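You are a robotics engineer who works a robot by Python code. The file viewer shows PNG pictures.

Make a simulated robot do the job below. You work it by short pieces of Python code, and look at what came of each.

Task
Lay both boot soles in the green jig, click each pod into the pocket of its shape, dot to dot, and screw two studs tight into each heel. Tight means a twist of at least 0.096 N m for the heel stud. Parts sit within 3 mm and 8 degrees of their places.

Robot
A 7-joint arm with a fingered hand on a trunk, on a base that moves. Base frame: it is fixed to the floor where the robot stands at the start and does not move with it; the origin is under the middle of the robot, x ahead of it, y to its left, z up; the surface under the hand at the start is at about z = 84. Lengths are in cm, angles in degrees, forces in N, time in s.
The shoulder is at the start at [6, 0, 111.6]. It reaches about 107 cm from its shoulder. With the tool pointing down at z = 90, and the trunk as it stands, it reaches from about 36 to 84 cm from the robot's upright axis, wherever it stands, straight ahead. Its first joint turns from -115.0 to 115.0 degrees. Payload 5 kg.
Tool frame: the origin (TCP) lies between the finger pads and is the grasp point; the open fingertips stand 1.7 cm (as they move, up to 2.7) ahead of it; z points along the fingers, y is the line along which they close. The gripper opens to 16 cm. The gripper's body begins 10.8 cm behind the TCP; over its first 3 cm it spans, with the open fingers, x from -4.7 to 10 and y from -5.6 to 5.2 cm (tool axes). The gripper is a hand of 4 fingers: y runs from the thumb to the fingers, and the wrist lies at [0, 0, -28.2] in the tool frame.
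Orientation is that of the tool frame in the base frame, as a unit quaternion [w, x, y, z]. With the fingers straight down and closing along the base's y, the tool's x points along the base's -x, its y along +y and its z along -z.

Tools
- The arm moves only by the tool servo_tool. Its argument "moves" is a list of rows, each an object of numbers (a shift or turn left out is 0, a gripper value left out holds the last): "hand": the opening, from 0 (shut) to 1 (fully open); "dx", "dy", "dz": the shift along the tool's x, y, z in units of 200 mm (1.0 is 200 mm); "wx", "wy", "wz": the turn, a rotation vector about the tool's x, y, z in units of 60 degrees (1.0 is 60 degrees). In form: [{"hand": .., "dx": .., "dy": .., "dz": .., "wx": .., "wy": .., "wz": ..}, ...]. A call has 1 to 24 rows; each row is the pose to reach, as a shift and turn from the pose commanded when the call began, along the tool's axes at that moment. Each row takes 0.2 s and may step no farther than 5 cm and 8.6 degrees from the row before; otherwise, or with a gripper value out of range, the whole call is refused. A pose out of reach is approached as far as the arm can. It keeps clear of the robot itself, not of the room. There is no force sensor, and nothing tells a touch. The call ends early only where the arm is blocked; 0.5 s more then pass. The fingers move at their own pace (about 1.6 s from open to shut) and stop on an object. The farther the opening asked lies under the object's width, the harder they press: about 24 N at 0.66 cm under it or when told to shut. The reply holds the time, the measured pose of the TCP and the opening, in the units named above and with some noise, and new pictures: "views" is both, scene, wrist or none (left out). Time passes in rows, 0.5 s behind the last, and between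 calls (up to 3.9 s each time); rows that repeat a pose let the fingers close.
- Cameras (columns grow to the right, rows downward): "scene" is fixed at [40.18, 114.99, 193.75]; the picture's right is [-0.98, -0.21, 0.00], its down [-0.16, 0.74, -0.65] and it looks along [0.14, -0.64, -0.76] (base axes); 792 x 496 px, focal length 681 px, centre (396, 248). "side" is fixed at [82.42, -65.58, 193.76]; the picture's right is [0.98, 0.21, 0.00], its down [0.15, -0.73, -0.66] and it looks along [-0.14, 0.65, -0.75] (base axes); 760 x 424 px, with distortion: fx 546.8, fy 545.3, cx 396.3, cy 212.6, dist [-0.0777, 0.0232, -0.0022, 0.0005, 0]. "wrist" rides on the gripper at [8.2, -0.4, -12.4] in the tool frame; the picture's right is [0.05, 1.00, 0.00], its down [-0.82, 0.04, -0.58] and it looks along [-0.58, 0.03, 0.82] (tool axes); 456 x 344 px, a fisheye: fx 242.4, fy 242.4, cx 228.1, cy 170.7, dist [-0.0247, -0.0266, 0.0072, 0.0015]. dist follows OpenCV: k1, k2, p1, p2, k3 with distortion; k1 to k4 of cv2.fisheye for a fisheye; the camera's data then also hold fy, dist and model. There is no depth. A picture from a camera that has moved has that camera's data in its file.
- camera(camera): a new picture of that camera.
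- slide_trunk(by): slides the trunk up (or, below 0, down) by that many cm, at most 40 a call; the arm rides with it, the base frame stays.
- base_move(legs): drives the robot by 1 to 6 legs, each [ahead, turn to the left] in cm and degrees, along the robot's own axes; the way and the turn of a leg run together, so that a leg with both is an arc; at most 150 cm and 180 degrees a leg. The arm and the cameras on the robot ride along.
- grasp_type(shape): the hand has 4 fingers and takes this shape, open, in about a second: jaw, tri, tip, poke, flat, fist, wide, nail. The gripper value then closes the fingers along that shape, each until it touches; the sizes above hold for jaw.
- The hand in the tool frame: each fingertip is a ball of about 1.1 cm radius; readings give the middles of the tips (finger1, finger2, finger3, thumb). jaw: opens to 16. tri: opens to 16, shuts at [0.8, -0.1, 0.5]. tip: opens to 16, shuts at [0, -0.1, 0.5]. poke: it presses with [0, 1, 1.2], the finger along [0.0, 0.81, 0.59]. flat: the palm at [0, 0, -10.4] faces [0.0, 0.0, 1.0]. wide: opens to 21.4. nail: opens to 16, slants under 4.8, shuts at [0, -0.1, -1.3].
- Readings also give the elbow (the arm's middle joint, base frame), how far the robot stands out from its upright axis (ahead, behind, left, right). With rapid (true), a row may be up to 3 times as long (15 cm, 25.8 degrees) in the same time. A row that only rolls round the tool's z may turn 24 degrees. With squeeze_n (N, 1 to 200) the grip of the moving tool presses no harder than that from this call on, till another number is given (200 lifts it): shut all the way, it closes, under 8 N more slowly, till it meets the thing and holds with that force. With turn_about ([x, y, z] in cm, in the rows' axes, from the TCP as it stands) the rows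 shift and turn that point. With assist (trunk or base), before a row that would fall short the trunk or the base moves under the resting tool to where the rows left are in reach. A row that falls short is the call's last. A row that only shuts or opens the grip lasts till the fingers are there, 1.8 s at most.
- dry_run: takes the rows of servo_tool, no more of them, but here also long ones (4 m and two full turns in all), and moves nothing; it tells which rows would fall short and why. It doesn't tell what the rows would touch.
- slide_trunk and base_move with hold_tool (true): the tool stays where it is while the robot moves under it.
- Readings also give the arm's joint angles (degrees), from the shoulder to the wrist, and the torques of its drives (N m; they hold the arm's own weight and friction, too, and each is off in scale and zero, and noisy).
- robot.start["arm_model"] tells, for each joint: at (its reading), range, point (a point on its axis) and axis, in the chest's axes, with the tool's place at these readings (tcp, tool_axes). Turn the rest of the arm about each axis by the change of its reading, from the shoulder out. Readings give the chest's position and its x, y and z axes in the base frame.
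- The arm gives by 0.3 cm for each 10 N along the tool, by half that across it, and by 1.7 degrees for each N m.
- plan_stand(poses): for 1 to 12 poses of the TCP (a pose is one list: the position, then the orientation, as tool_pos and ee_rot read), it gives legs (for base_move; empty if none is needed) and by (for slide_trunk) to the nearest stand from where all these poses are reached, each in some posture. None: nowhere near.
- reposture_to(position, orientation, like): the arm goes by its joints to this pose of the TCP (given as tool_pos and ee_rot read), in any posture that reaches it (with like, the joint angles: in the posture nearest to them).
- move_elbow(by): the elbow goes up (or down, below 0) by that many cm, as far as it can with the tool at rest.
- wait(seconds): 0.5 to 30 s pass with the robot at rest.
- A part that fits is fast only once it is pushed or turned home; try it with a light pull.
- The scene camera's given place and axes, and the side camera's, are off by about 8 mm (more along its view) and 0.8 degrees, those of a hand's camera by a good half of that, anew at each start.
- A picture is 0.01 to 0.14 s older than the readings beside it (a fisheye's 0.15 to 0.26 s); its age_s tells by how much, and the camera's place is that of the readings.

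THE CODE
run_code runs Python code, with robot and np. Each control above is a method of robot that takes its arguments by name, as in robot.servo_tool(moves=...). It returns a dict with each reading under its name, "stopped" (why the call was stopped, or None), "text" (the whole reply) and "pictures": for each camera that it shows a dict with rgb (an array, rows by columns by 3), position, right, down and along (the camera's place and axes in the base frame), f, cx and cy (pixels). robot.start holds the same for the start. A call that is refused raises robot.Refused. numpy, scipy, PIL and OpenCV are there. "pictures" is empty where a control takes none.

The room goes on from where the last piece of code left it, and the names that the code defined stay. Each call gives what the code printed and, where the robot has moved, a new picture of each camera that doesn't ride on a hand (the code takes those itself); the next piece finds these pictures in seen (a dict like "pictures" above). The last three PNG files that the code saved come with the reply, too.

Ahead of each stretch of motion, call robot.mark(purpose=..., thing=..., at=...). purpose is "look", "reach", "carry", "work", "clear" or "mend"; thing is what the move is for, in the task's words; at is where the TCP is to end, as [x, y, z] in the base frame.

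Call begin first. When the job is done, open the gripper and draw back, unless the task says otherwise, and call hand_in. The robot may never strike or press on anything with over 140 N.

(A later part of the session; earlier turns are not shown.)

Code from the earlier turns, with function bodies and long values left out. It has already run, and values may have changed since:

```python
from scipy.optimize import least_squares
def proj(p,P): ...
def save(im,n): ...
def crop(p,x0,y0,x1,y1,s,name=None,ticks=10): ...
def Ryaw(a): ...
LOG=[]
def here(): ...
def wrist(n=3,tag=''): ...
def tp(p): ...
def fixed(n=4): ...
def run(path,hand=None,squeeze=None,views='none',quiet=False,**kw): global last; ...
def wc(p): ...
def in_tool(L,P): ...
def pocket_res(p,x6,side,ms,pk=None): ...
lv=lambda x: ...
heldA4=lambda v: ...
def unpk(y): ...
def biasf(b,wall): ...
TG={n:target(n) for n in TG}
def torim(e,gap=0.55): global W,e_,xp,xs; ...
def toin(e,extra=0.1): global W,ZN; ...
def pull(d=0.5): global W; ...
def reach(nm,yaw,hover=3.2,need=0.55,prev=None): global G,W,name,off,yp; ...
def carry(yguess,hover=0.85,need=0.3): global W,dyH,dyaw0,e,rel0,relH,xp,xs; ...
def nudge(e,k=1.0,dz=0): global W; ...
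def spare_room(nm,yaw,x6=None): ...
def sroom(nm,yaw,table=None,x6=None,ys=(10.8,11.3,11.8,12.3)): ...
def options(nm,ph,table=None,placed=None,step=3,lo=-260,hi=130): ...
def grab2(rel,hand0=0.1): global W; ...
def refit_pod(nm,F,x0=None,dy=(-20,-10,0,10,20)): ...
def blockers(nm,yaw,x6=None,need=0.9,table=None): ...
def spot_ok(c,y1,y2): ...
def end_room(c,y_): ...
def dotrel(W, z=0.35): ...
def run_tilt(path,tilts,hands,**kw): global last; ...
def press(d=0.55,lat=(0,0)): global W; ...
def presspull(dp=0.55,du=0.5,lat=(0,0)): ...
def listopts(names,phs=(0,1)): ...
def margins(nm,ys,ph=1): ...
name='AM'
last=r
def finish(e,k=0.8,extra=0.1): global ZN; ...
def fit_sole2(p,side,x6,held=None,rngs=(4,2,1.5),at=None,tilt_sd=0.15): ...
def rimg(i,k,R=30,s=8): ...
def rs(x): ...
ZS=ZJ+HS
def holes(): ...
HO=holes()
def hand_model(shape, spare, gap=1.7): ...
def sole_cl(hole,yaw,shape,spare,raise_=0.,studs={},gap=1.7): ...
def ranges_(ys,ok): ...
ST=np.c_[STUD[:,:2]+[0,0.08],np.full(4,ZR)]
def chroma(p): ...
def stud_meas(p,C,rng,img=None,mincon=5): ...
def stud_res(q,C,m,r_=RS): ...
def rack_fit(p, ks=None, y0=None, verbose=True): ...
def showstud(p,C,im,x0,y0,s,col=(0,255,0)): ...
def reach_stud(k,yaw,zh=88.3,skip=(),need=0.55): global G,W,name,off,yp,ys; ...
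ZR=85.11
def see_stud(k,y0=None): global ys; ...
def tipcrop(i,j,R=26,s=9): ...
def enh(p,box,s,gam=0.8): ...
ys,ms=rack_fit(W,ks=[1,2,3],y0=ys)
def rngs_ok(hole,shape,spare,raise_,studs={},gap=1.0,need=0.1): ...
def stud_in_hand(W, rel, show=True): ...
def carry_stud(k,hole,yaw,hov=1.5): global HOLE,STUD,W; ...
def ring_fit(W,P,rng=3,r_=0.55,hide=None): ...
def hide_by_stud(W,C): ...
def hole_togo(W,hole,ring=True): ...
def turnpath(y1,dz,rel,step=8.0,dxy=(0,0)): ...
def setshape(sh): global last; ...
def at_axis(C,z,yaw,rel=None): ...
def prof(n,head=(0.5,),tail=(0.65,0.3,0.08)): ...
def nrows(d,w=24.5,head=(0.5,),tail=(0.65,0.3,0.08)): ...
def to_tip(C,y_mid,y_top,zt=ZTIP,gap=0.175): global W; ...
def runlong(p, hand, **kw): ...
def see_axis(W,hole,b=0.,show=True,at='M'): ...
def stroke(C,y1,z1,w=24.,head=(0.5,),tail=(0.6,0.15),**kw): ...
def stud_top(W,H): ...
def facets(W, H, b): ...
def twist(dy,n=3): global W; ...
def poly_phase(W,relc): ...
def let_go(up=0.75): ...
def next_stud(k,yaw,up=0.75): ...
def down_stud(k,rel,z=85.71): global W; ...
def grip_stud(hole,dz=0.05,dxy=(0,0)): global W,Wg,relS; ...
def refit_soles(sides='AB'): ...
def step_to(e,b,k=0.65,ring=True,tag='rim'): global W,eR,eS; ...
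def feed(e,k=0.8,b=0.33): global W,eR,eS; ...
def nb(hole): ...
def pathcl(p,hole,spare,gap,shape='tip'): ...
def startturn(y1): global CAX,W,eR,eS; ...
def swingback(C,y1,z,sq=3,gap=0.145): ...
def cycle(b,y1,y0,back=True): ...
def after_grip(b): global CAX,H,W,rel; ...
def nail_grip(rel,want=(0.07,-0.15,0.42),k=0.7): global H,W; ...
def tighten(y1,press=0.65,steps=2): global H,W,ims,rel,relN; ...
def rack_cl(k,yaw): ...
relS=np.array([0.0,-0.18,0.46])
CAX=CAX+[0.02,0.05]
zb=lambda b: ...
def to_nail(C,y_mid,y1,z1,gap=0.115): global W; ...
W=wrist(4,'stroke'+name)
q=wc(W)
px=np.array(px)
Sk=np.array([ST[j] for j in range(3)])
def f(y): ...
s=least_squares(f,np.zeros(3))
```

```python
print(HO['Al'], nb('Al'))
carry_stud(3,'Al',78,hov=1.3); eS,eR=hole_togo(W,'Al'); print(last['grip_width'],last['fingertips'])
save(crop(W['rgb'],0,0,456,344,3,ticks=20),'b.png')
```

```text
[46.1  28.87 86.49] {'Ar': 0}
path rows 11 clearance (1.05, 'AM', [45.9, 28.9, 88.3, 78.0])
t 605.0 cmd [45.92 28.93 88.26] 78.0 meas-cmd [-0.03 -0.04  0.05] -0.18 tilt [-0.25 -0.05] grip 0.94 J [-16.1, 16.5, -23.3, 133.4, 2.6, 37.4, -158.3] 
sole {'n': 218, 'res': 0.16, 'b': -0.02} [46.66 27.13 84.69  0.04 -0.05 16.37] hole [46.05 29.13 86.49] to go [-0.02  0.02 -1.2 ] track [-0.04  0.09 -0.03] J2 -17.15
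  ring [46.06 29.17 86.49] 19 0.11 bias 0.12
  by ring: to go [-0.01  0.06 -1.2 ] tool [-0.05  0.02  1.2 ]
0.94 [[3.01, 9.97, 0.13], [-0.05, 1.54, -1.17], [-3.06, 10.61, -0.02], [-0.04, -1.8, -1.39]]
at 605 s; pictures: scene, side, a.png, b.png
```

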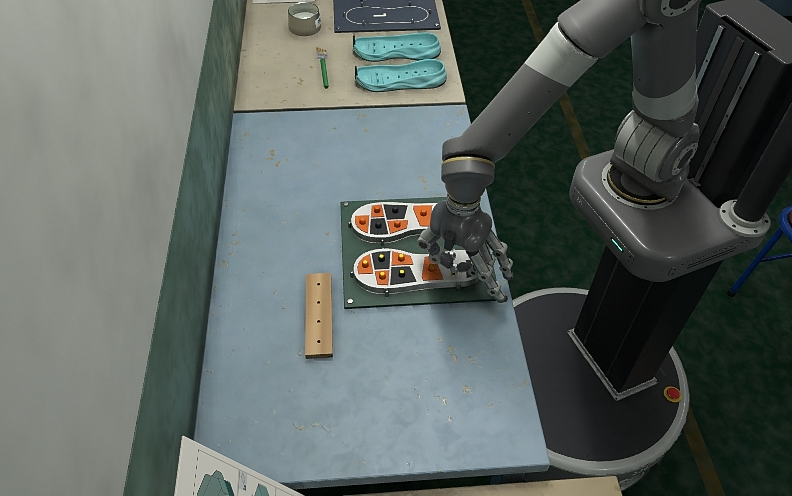

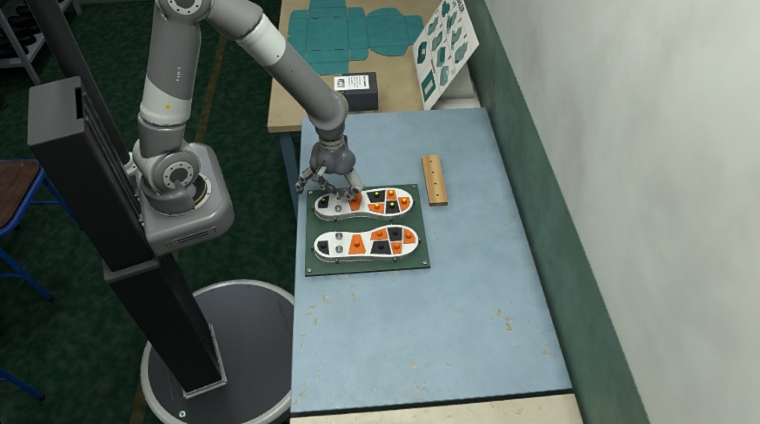

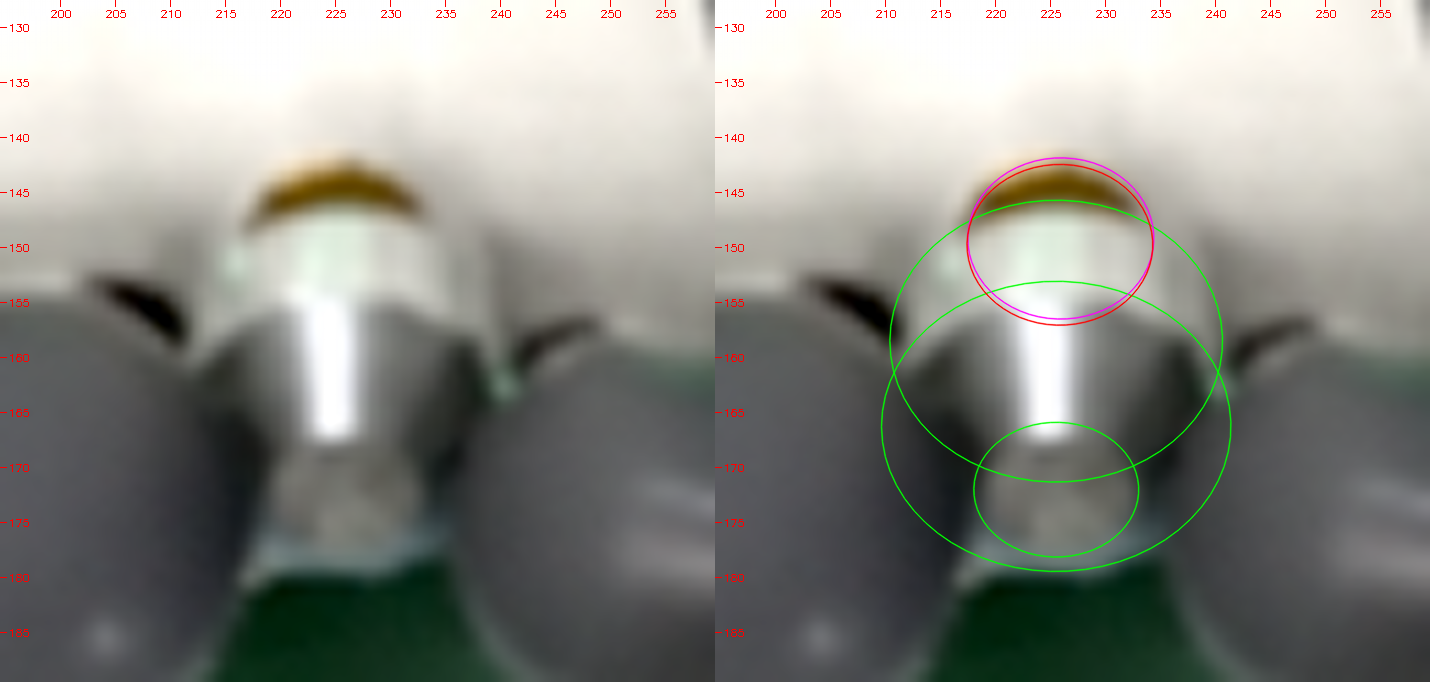

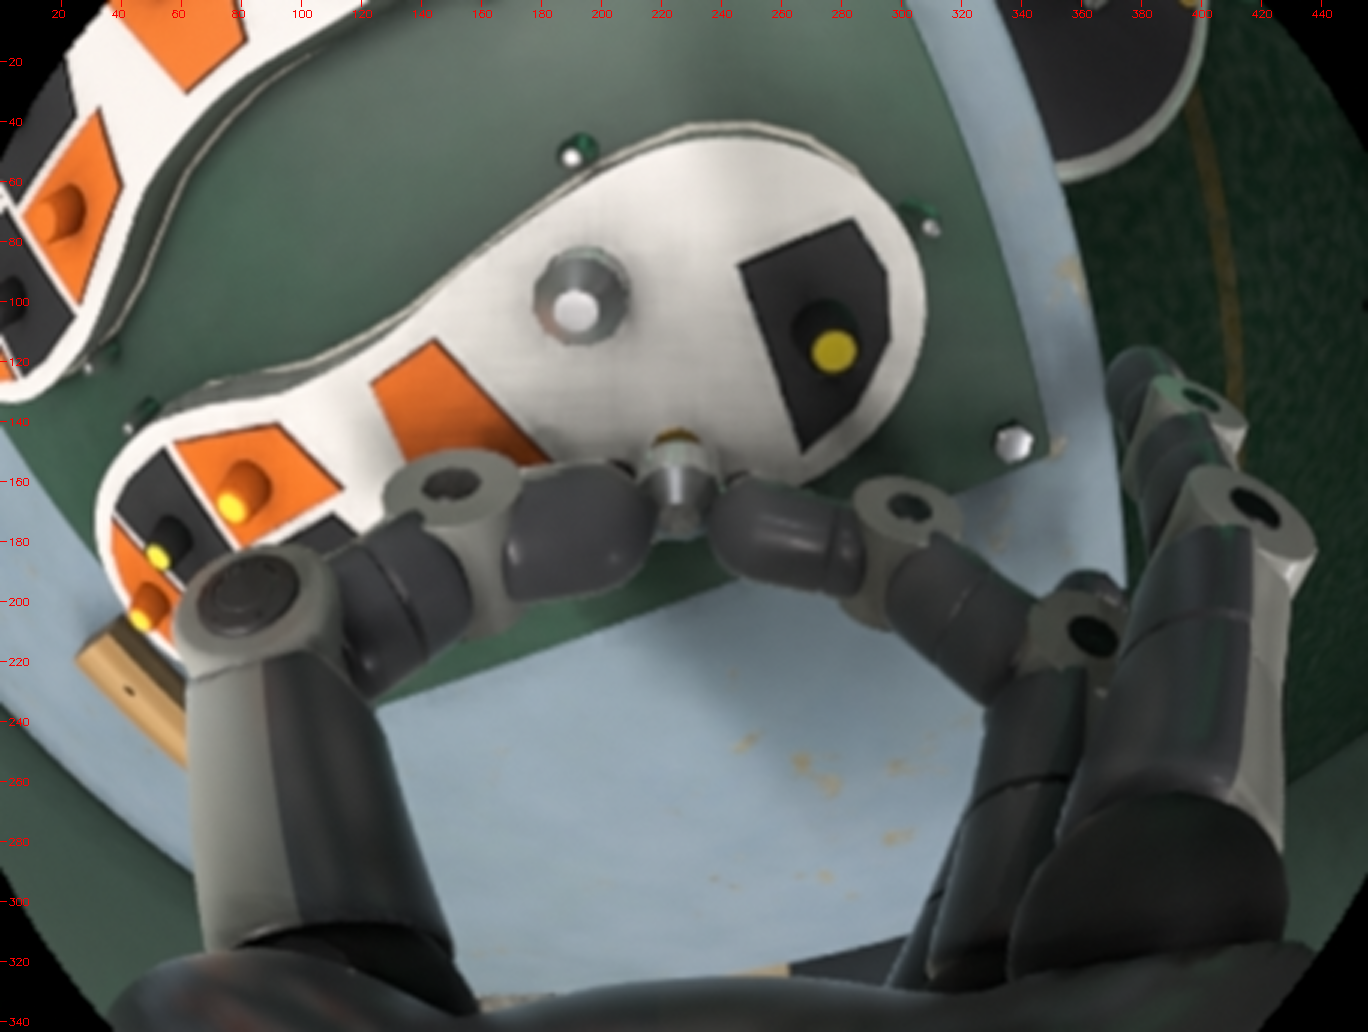

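```python
step_to(eR,0.92,k=0.6)
```

```text
t 605.7 cmd [45.92 28.96 87.98] 78.0 meas-cmd [ 0.02  0.01 -0.03] -0.18 tilt [-0.25 -0.05] grip 0.94 J [-15.9, 16.8, -23.1, 133.4, 3.0, 37.0, -158.4] 
sole {'n': 217, 'res': 0.17, 'b': -0.02} [46.71 27.04 84.57  0.05 -0.02 16.42] hole [46.1  29.04 86.37] to go [-0.02 -0.   -1.06] track [ 0.02  0.07 -0.03] J2 -17.2
  ring [46.11 29.05 86.37] 16 0.11 bias 0.06
  by ring: to go [-0.    0.01 -1.06] tool [-0.01  0.    1.06]
[1.23, -17.2, -0.95, -6.48, 0.28, 0.14, 0.04]
at 606 s; pictures: scene, side, a.png
```

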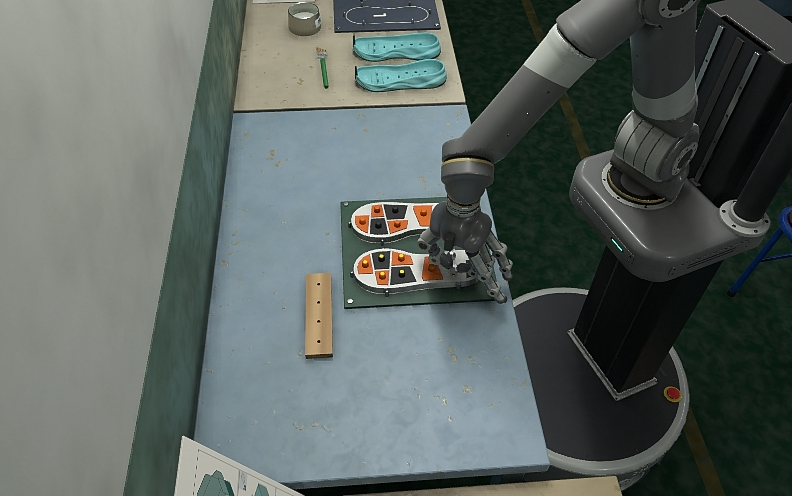

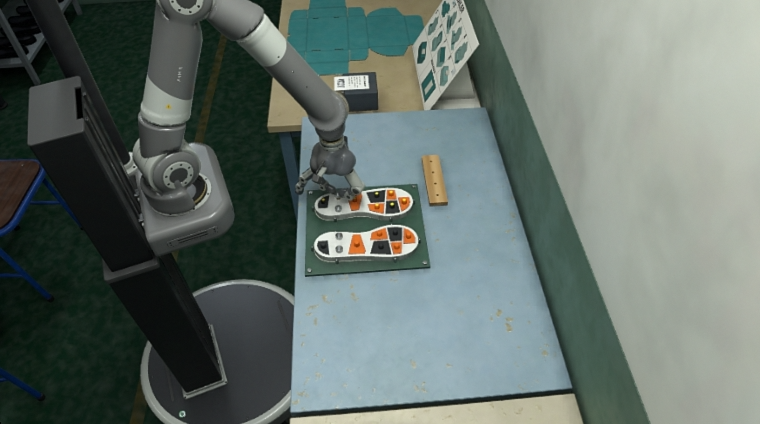

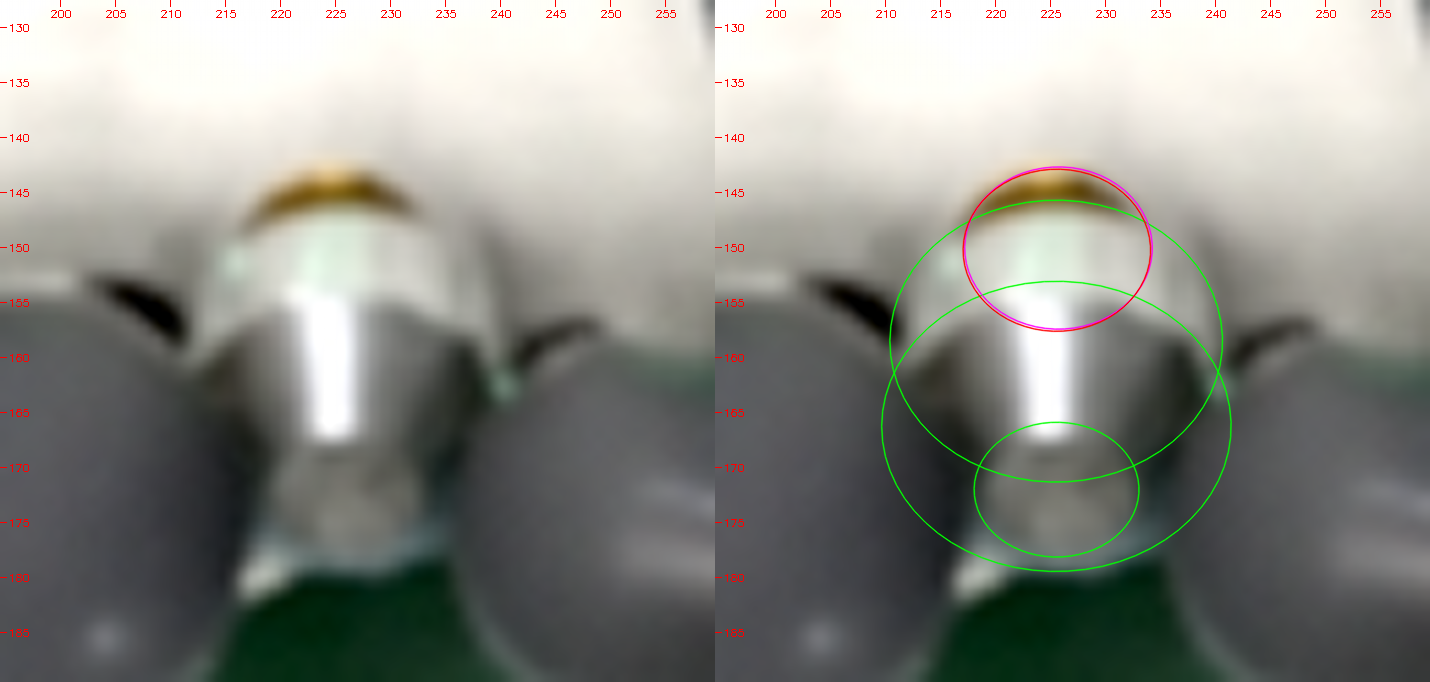

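```python
e=np.array([-0.01,0.0,-1.0]); feed(e,k=0.5,b=0.35); print(stud_in_hand(W,list(relS)))
```

```text
t 606.6 cmd [45.91 28.96 87.33] 78.0 meas-cmd [0.09 0.03 0.11] -0.18 tilt [-0.25 -0.05] grip 0.94 J [-15.4, 17.7, -22.6, 133.5, 4.0, 36.0, -158.7] 
sole {'n': 197, 'res': 0.16, 'b': -0.0} [46.64 27.   84.67  0.02 -0.02 16.49] hole [46.03 28.99 86.47] to go [-0.05 -0.02 -0.5 ] track [0.02 0.06 0.09] J2 -17.85
[1.2, -17.85, -0.17, -6.26, 0.46, 0.19, 0.0] 0.94
few edges
[ 0.01 -0.19  0.47]
at 607 s; pictures: scene, side, a.png
```

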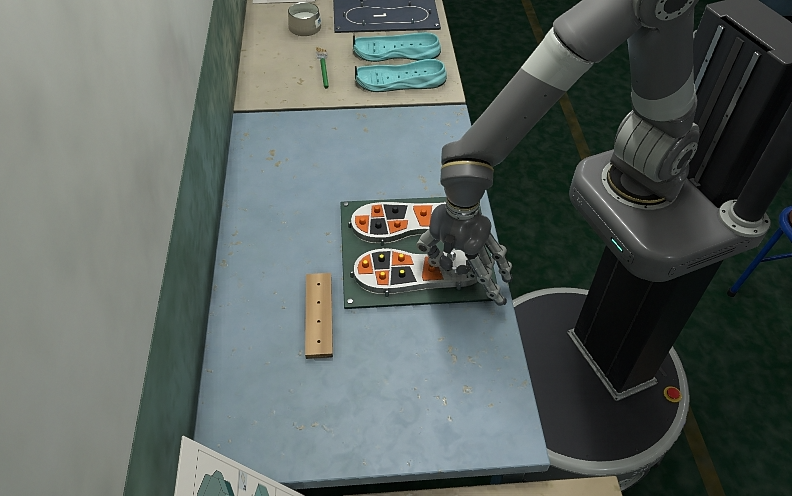

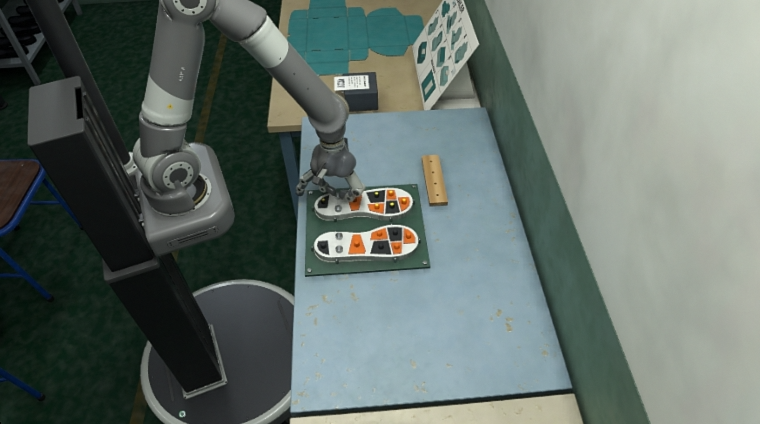

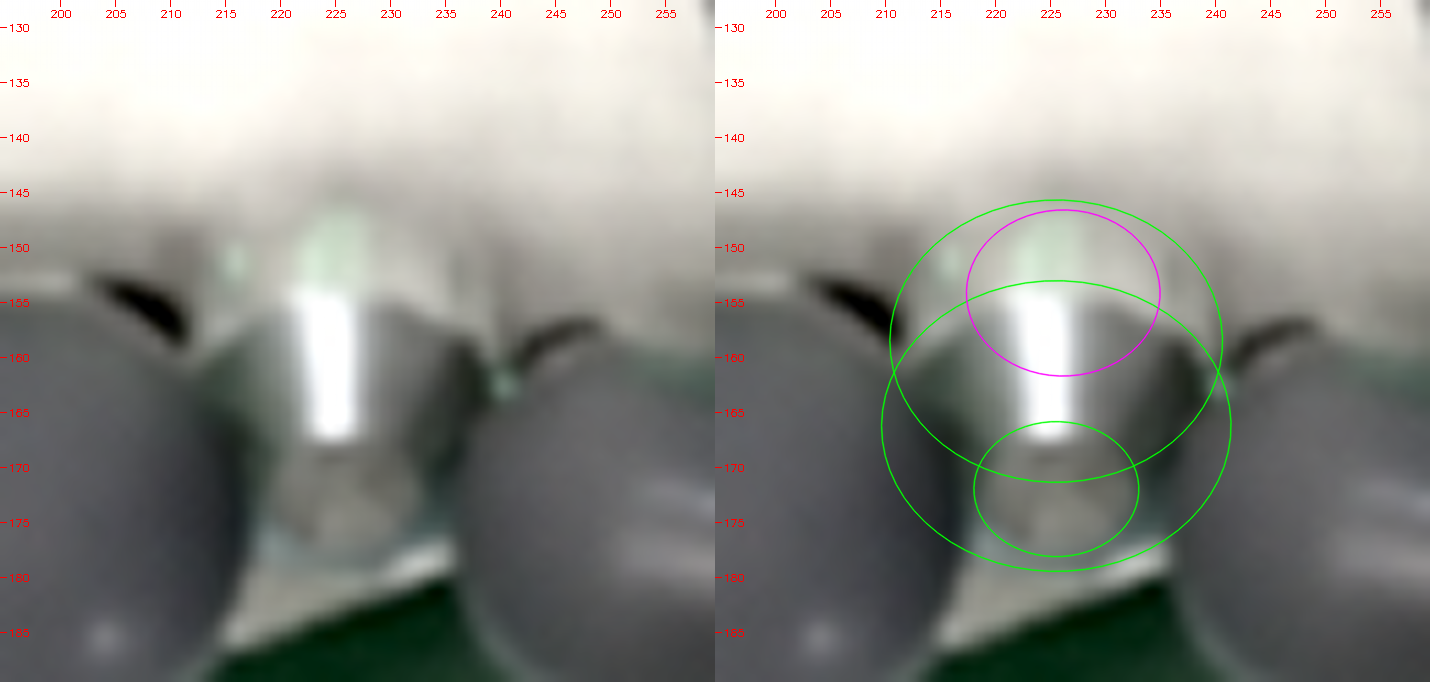

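```python
for P_,y_,r_ in LOG[-140:]:
    if 87.1<P_[2]<88.35 and r_['shape']=='nail' and P_[0]<55 and r_['grip_width']<1.2:
        print(r_['time'],P_.round(2),round(y_,1),(np.array(r_['tool_pos'])-P_).round(2),r_['joint torques'],r_['grip_width'])
```

```text
272.9 [46.96 11.87 87.49] -169.6 [0.08 0.11 0.07] [1.66, -13.98, -1.49, -6.36, 0.3, -0.15, 0.06] 0.99
310.0 [49.85 15.89 87.97] -141.0 [-0.02  0.   -0.01] [1.64, -16.74, -2.17, -7.02, 0.22, -0.01, 0.11] 0.93
310.7 [49.89 15.81 87.72] -141.0 [ 0.04 -0.01 -0.01] [1.03, -15.96, -1.92, -6.84, 0.26, -0.12, 0.01] 0.93
311.3 [49.89 15.78 87.47] -141.0 [0.18 0.05 0.03] [1.45, -15.96, -1.41, -7.24, 0.22, -0.1, -0.02] 0.95
311.6 [49.89 15.73 87.22] -141.0 [0.22 0.04 0.2 ] [1.78, -14.89, -1.97, -6.08, 0.22, -0.47, 0.1] 0.94
314.6 [49.71 15.82 87.14] -239.0 [0.07 0.05 0.23] [1.06, -13.38, -5.54, -4.69, 0.04, 0.08, 0.04] 1.01
430.7 [51.   11.63 88.25] -184.0 [-0.13 -0.12 -0.11] [-0.45, -15.58, -6.66, -6.03, 0.23, -0.19, 0.06] 0.94
431.4 [50.98 11.78 87.85] -184.0 [ 0.09 -0.01  0.04] [0.77, -15.88, -7.29, -5.98, 0.25, 0.01, 0.18] 0.94
432.5 [50.93 11.76 87.19] -184.0 [0.01 0.04 0.23] [0.23, -13.88, -4.06, -3.44, 0.23, 0.58, 0.14] 0.97
434.5 [50.77 11.85 87.17] -248.0 [0.04 0.04 0.19] [-0.22, -16.01, -7.43, -4.17, 0.33, 0.62, 0.1] 1.02
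524.2 [47.02 24.81 88.25] 76.0 [0.06 0.01 0.09] [1.37, -17.49, 0.04, -7.41, 0.3, 0.07, 0.13] 1.02
524.8 [46.97 24.82 87.8 ] 76.0 [ 0.06 -0.15 -0.01] [1.43, -17.82, 0.31, -6.46, 0.32, 0.17, 0.06] 1.02
525.7 [46.95 24.81 87.16] 76.0 [ 0.08 -0.05  0.16] [2.25, -15.25, -0.38, -4.88, 0.13, 0.07, 0.01] 1.06
527.8 [47.13 24.95 87.14] -3.0 [0.07 0.2  0.28] [0.04, -15.78, -1.48, -7.29, 0.48, -0.27, 0.1] 1.06
605.0 [45.92 28.93 88.26] 78.0 [-0.03 -0.04  0.05] [0.89, -17.15, -0.84, -6.71, 0.34, 0.12, 0.03] 0.94
605.7 [45.92 28.96 87.98] 78.0 [ 0.02  0.01 -0.03] [1.23, -17.2, -0.95, -6.48, 0.28, 0.14, 0.04] 0.94
606.6 [45.91 28.96 87.33] 78.0 [0.09 0.03 0.11] [1.2, -17.85, -0.17, -6.26, 0.46, 0.19, 0.0] 0.94
at 607 s; pictures: none, as the robot has not moved
```

```python
h=here(); t=h+[-0.02,-0.01,-0.16,0]; r=run([t]); W=wrist(4,'in'+name); eS,eR=hole_togo(W,HOLE,ring=False); print(r['joint torques'],r['grip_width'])
```

```text
t 606.9 cmd [45.89 28.95 87.17] 78.0 meas-cmd [0.11 0.05 0.24] -0.18 tilt [-0.25 -0.05] grip 0.98 J [-15.3, 17.7, -22.6, 133.5, 4.1, 35.9, -158.8] 
sole {'n': 195, 'res': 0.17, 'b': 0.0} [46.62 27.   84.75  0.03 -0.07 16.49] hole [46.   29.   86.55] to go [-0.07 -0.02 -0.4 ] track [0.06 0.07 0.24] J2 -16.05
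[0.82, -16.05, -0.14, -6.43, 0.34, 0.1, 0.07] 0.98
at 607 s; pictures: scene, side, a.png
```

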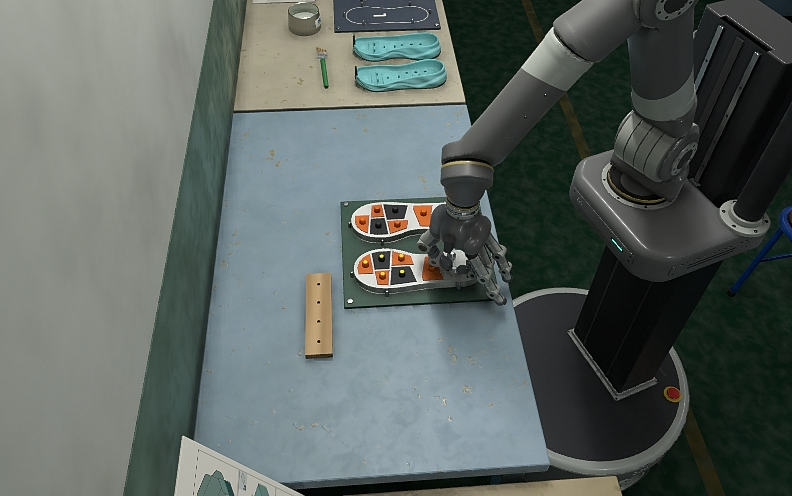

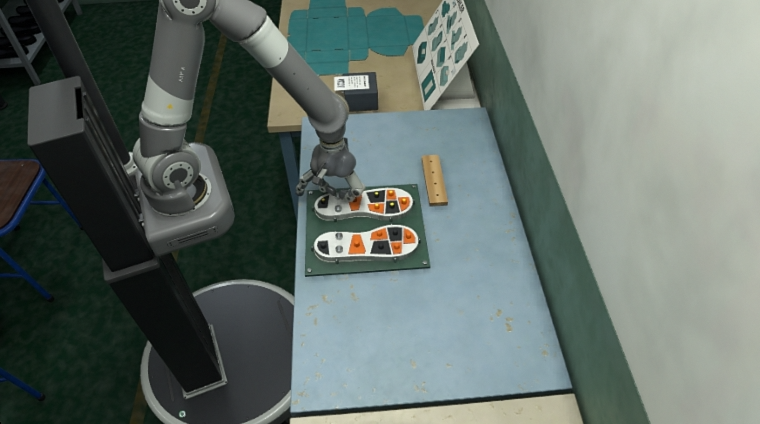

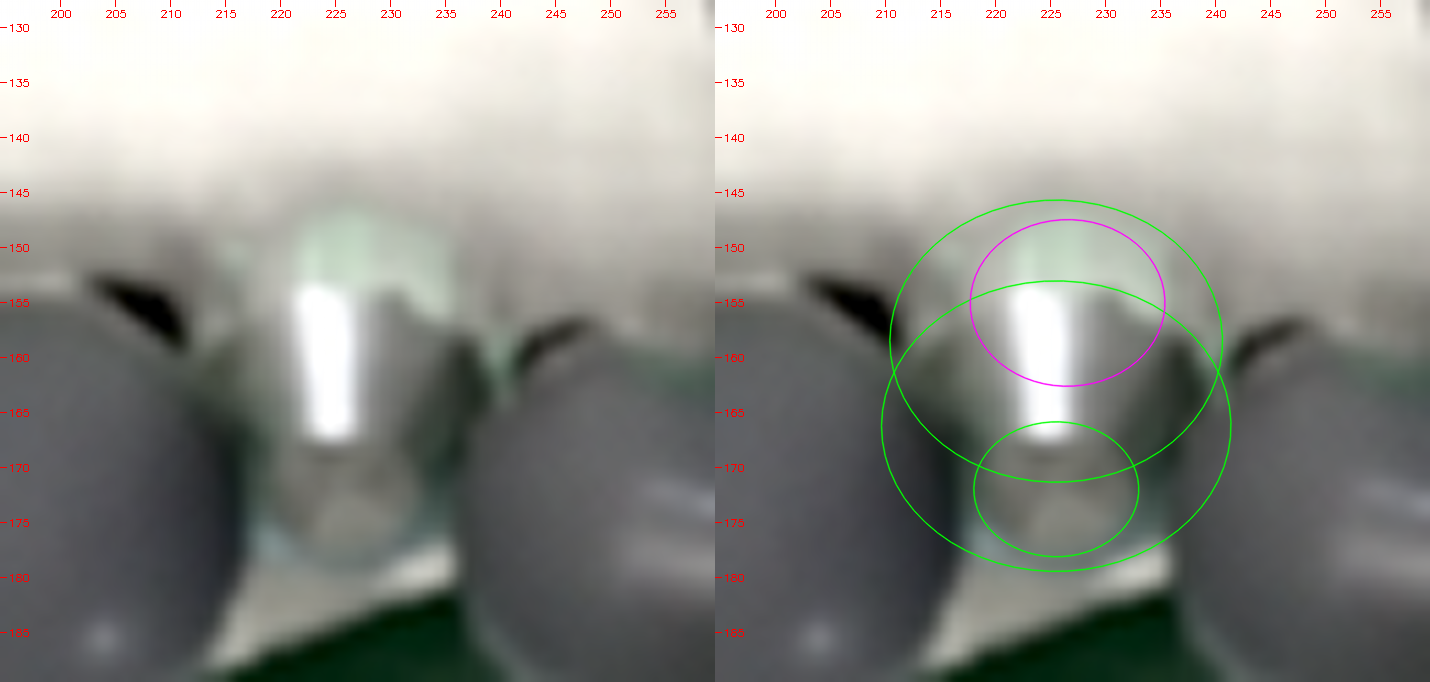

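```python
h=here(); C0=(h[:3]+Ryaw(h[3])@relS)[:2]
for y in range(50,-40,-5):
    print(y,pathcl(np.array([at_axis(C0,h[2]+0.2,y,relS)]),HOLE,'down',1.0,'nail'),pathcl(np.array([at_axis(C0,h[2],y,relS)]),HOLE,'down',1.0,'nail'),pathcl(np.array([at_axis(C0,h[2]+0.15,y,relS)]),HOLE,'down',1.9,'nail'))
```

```text
50 (0.15, 78) (0.15, 78) (0.07, 78)
45 (0.15, 78) (0.15, 78) (0.07, 78)
40 (0.15, 78) (0.15, 78) (0.07, 78)
35 (0.15, 78) (0.13, 35) (0.07, 78)
30 (0.14, 30) (-0.04, 30) (0.02, 30)
25 (0.04, 25) (-0.15, 25) (-0.09, 25)
20 (-0.01, 20) (-0.2, 20) (-0.14, 20)
15 (-0.02, 15) (-0.21, 15) (-0.15, 15)
10 (0.01, 10) (-0.18, 10) (-0.12, 10)
5 (0.06, 29) (-0.1, 5) (-0.05, 29)
0 (-0.01, 26) (-0.14, 26) (-0.12, 26)
-5 (-0.06, 22) (-0.18, 22) (-0.17, 22)
-10 (-0.08, 19) (-0.21, 19) (-0.2, 19)
-15 (-0.08, 16) (-0.21, 16) (-0.2, 16)
-20 (-0.07, 12) (-0.2, 12) (-0.19, 12)
-25 (-0.04, 9) (-0.17, 9) (-0.16, 9)
-30 (0.01, 6) (-0.11, 6) (-0.1, 6)
-35 (0.09, 2) (-0.03, 2) (-0.01, 2)
at 607 s; pictures: none, as the robot has not moved
```

```python
startturn(35)
```

```text
clear (0.12, 35)
t 608.5 cmd [45.98 29.06 87.15] 35.0 meas-cmd [-0.1  -0.08  0.15] 0.02 tilt [0. 0.] grip 1.05 J [-25.3, 19.5, -33.4, 133.5, 10.9, 36.8, -122.6] 
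sole {'n': 252, 'res': 0.16, 'b': -0.01} [46.55 26.93 84.74  0.   -0.02 15.28] hole [45.98 28.94 86.54] to go [-0.04  0.02 -0.34] track [-0.04 -0.02  0.18] J2 -15.07
[46.03 28.92] [46.01 28.91] [1.2, -15.07, -2.63, -5.73, 0.08, 0.19, 0.12] 1.05
at 608 s; pictures: scene, side, a.png
```

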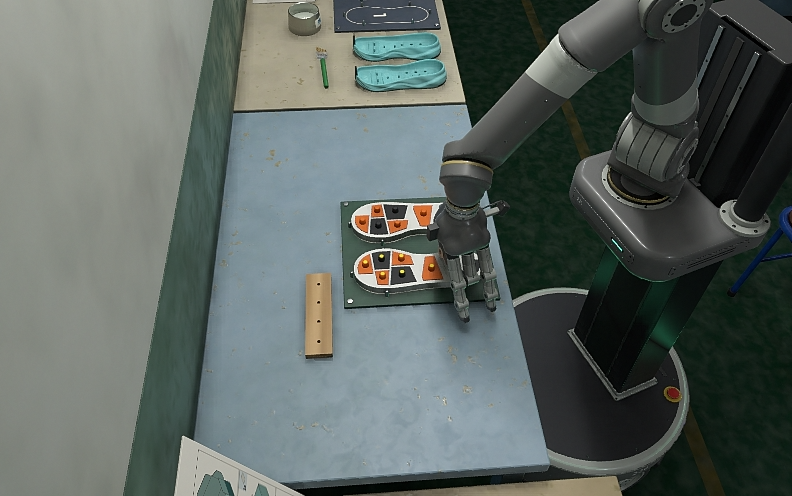

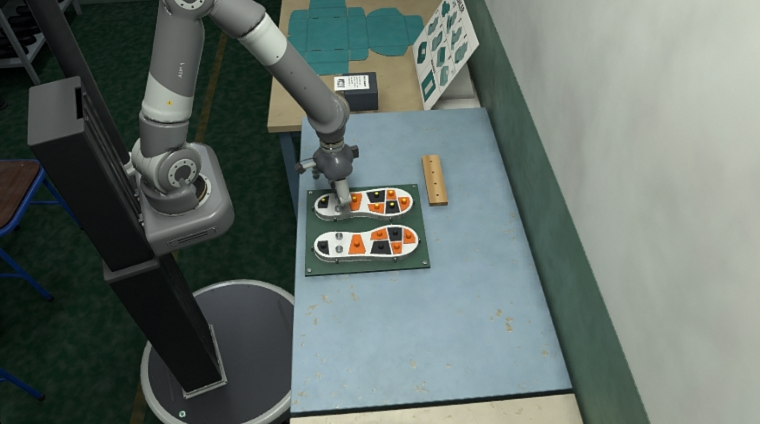

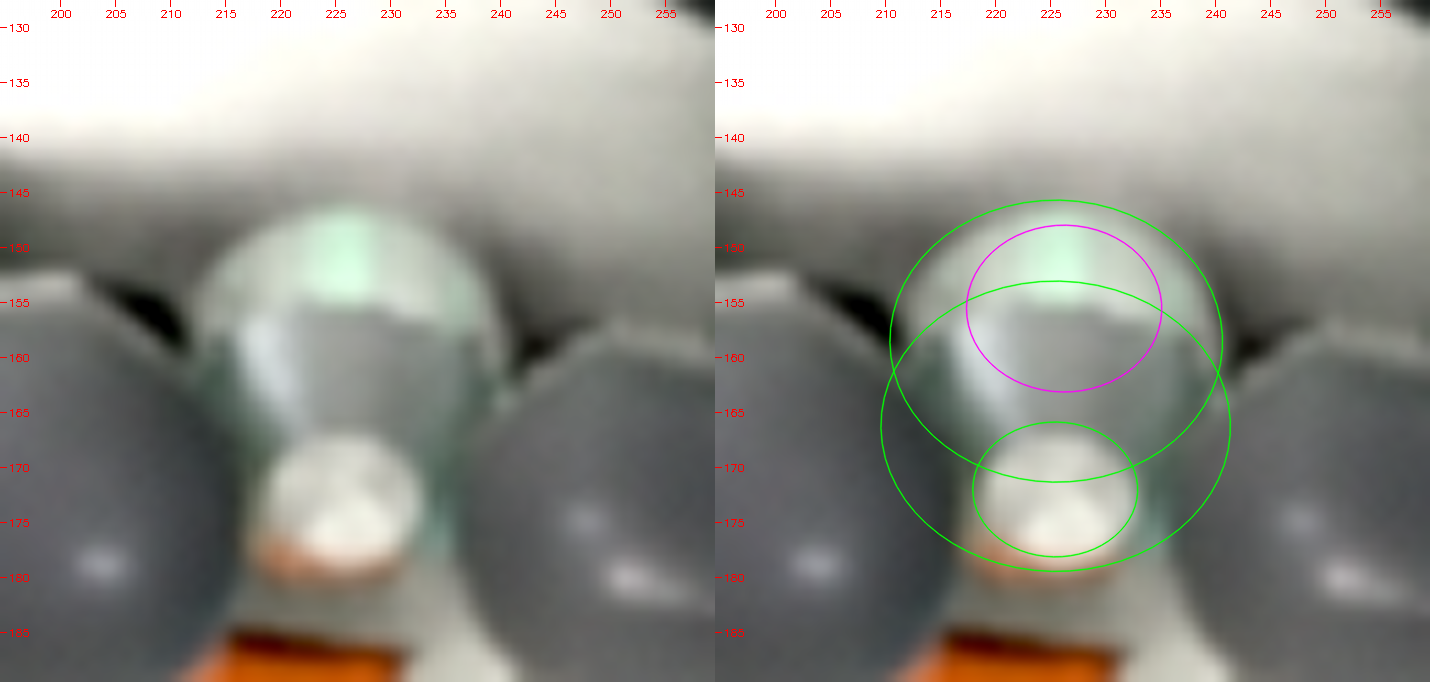

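```python
to_tip(CAX,60,78,zt=88.55,gap=0.16); rel,H=see_axis(W,HOLE,0.42); print(stud_top(W,H), CAX)
```

```text
t 611.6 cmd [45.93 28.99 91.5 ] 60.0 meas-cmd [ 0.04 -0.09 -0.1 ] -0.1 tilt [-0.11  0.2 ] grip 15.82 J [-23.3, 12.5, -30.9, 132.8, -0.2, 42.8, -140.6] 
t 614.5 cmd [45.91 28.96 88.55] 78.0 meas-cmd [ 0.47 -0.2   0.83] -0.51 tilt [ 2.18 -0.16] grip 3.53 J [-21.8, 14.8, -28.9, 134.1, 1.9, 36.7, -156.6] 
sole {'n': 208, 'res': 0.14, 'b': -0.03} [46.56 27.02 84.81  0.01 -0.04 16.48] hole in tool [-0.01  0.44  2.93] track [ 0.4  -0.13  0.92] torq [-2.95, -7.05, 4.71, -0.68, 0.98, 2.0, -0.16] tips [[2.98, 12.07, -1.08], [0.0, 1.8, 0.52], [-2.96, 11.71, -0.79], [0.01, -3.72, 0.44]]
[ 0.57 -0.03  3.22] [46.02 28.91]
at 615 s; pictures: scene, side, a.png
```

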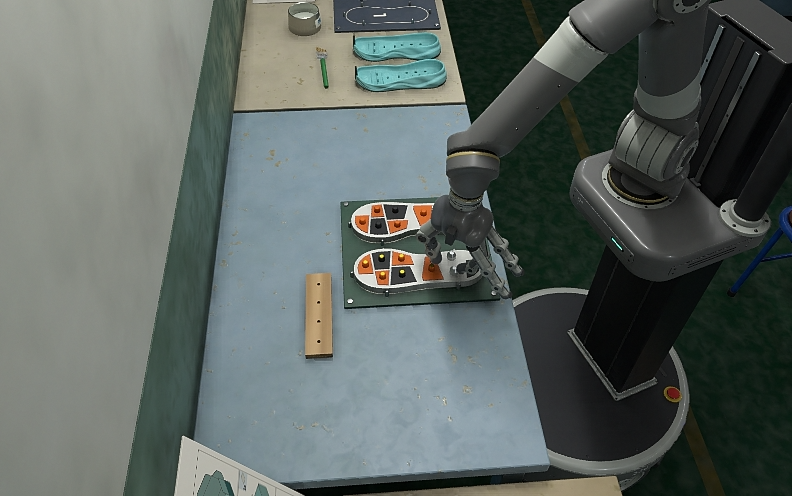

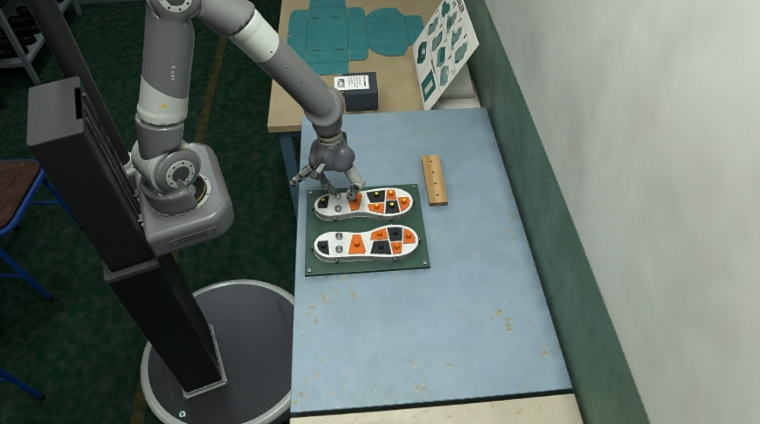

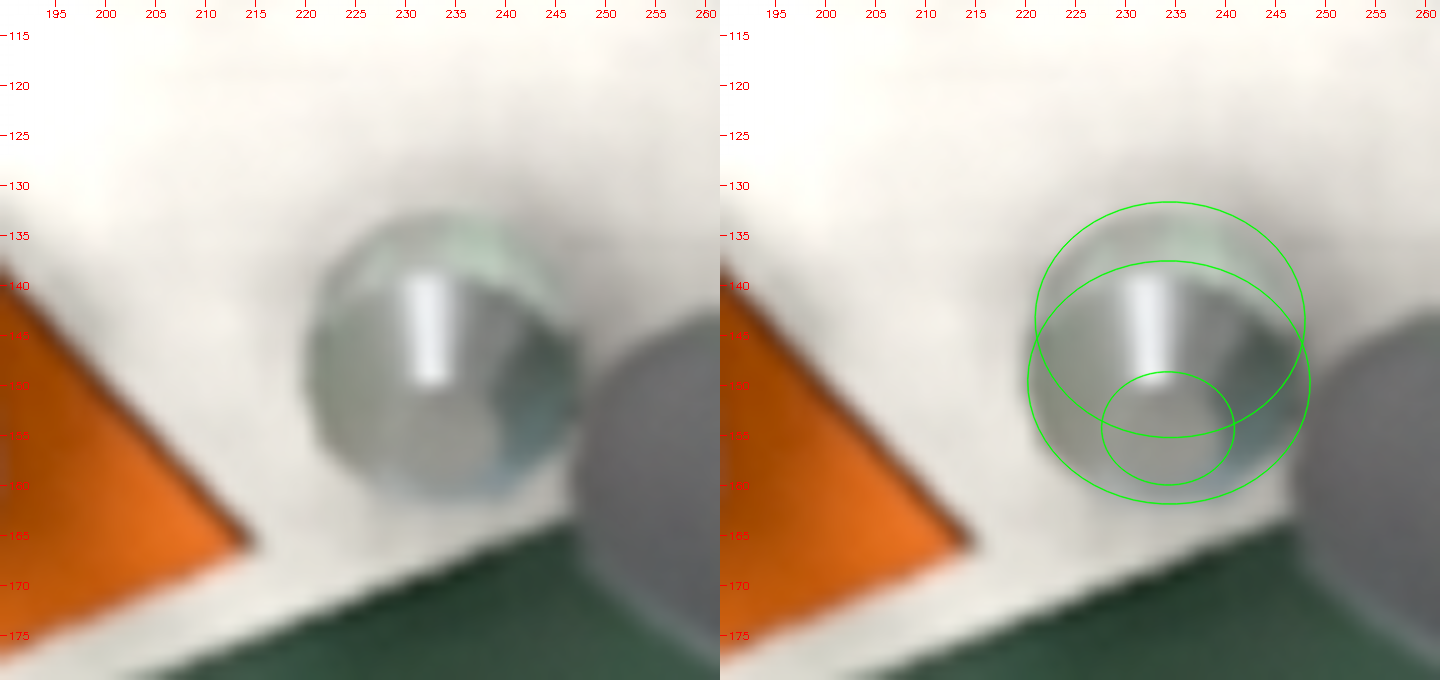

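```python
save(crop(W['rgb'],0,0,456,344,3,ticks=20),'b.png')
s2,d2=fixed(4)
save(np.hstack([crop(s2['rgb'],400,225,520,305,6,ticks=20),crop(d2['rgb'],290,155,410,235,6,ticks=20)]),'a.png')
print(last['text'])
```

```text
time: 614.5
tool_pos: [46.38, 28.76, 89.38]
ee_rot: [0.014, -0.626, 0.78, -0.013]
grip_width: 3.53
shape: tip
fingertips: [[2.98, 12.07, -1.08], [0.0, 1.8, 0.52], [-2.96, 11.71, -0.79], [0.01, -3.72, 0.44]]
joint angles: [-21.8, 14.8, -28.9, 134.1, 1.9, 36.7, -156.6]
joint torques: [-2.95, -7.05, 4.71, -0.68, 0.98, 2.0, -0.16]
elbow: [22.19, 20.11, 148.22]
joints allow a turn about the tool's z of: [360.0, -70.0]
trunk travel left (down, up): [-72.5, 26.5]
robot x, y, heading: [8.82, 6.18, 36.1]
stands out: [50.6, 30.2, 34.5, 34.5]
chest position: [8.44, 6.24, 111.7]
chest axes: [[0.8084, 0.5886, 0.001], [-0.5886, 0.8084, 0.0005], [-0.0005, -0.001, 1.0]]
at 617 s; pictures: b.png, a.png
```

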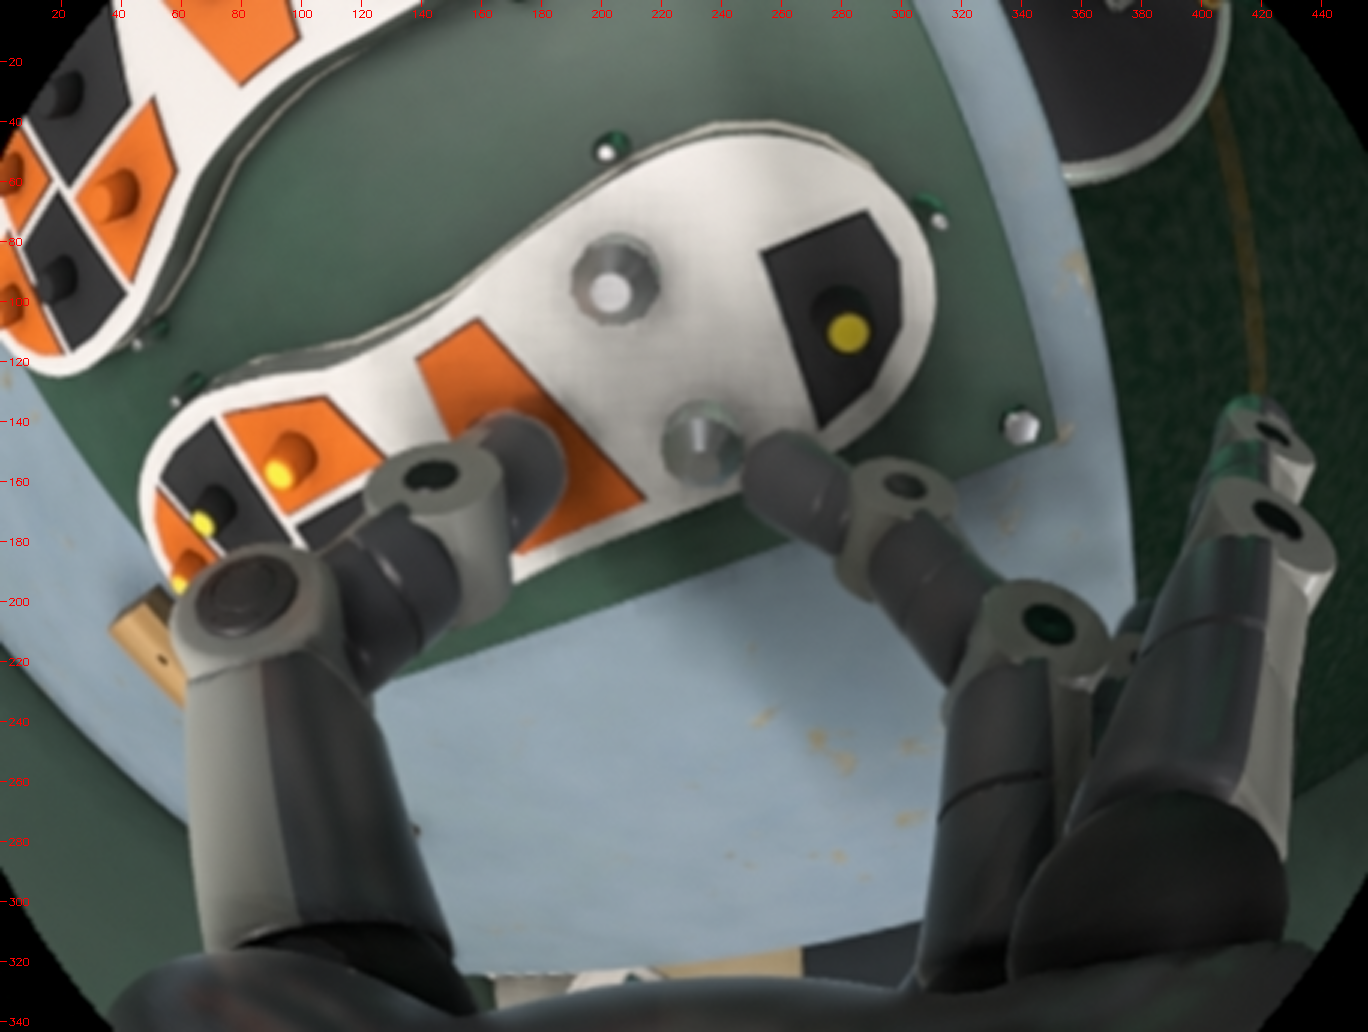

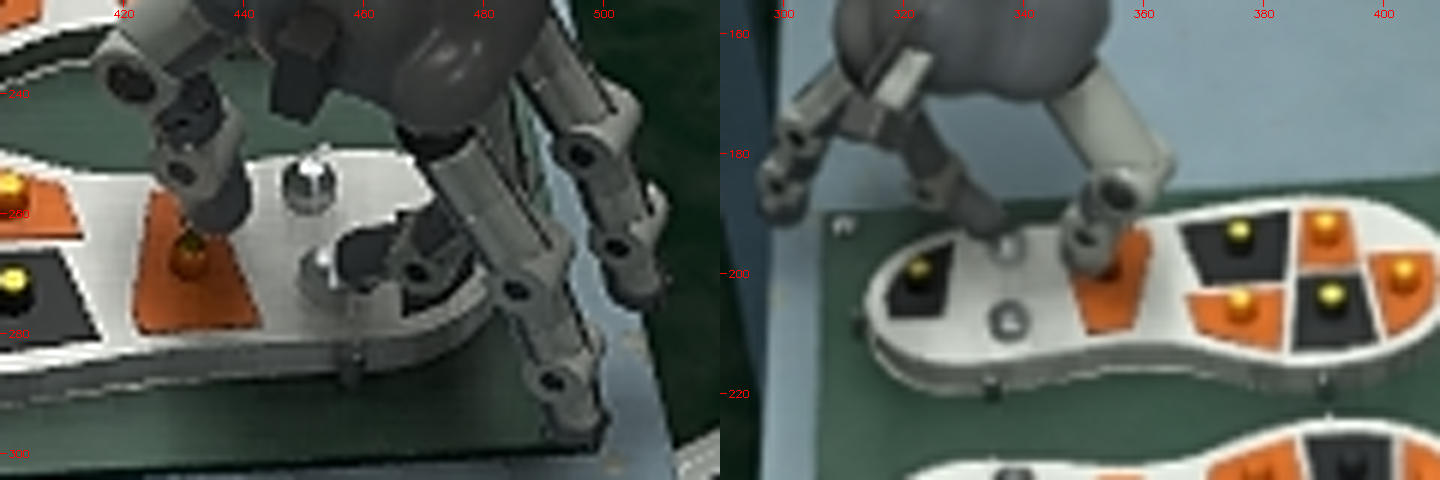

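```python
robot.mark(purpose='mend',thing='heel stud',at=[CAX[0],CAX[1],88.55])
h=here(); r=run([h+[0,0,0.9,0],h+[0,0,1.5,0],h+[0,0,1.5,0]],hand=0.15); print(r['fingertips'],r['joint torques'])
f=r['fingertips']
if f[3][1]>-2.75:
    r=run([h+[0,0,0.8,0],h+[0,0,0.2,0],h],hand=0.15); W=wrist(4,'tip'+name); rel,H=see_axis(W,HOLE,0.42); print(stud_top(W,H), CAX)
```

```text
t 617.8 cmd [45.91 28.96 90.05] 78.0 meas-cmd [0.02 0.01 0.06] -0.02 tilt [-0.02 -0.16] grip 2.79 J [-20.9, 14.2, -28.4, 133.1, 1.1, 40.7, -158.6] 
[[3.0, 12.34, -1.39], [0.0, 2.25, 0.6], [-3.0, 12.27, -1.25], [0.01, -2.82, 0.35]] [1.36, -16.03, -0.64, -7.93, 0.29, 0.25, 0.09]
at 618 s; pictures: scene, side
```

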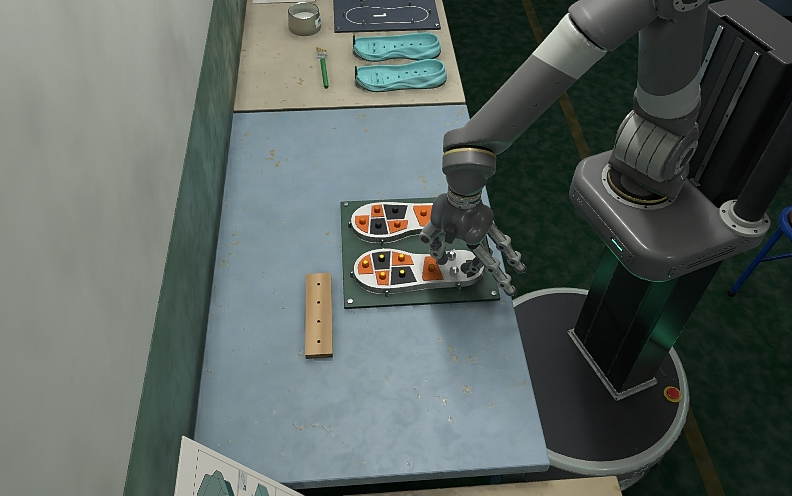

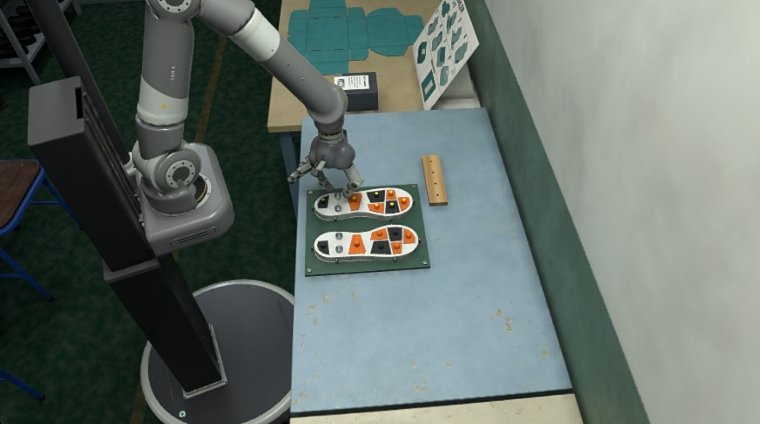

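```python
W=wrist(3,'free'+name); save(crop(W['rgb'],120,80,340,220,6,ticks=20),'b.png')
for gp in (2.3,2.4,2.8,3.2,4.0): print(gp,[ (y,np.round(sole_cl('Al',y,'tip','up',88.55+0.08-ZS-1.9,nb('Al'),gp)[0],2)) for y in (85,78,70,60)])
print(in_tool(tp(W),np.r_[TG['AM'][:2],ZS+1.2]).round(2), in_tool(tp(W),np.r_[TG['AH'][:2],ZS+1.2]).round(2))
```

```text
2.3 [(85, np.float64(0.45)), (78, np.float64(0.55)), (70, np.float64(0.73)), (60, np.float64(0.74))]
2.4 [(85, np.float64(0.41)), (78, np.float64(0.51)), (70, np.float64(0.7)), (60, np.float64(0.74))]
2.8 [(85, np.float64(0.25)), (78, np.float64(0.36)), (70, np.float64(0.57)), (60, np.float64(0.73))]
3.2 [(85, np.float64(0.07)), (78, np.float64(0.2)), (70, np.float64(0.44)), (60, np.float64(0.73))]
4.0 [(85, np.float64(-0.26)), (78, np.float64(-0.09)), (70, np.float64(0.22)), (60, np.float64(0.7))]
[-1.01 -4.6   2.43] [3.05 2.65 2.43]
at 618 s; pictures: b.png
```

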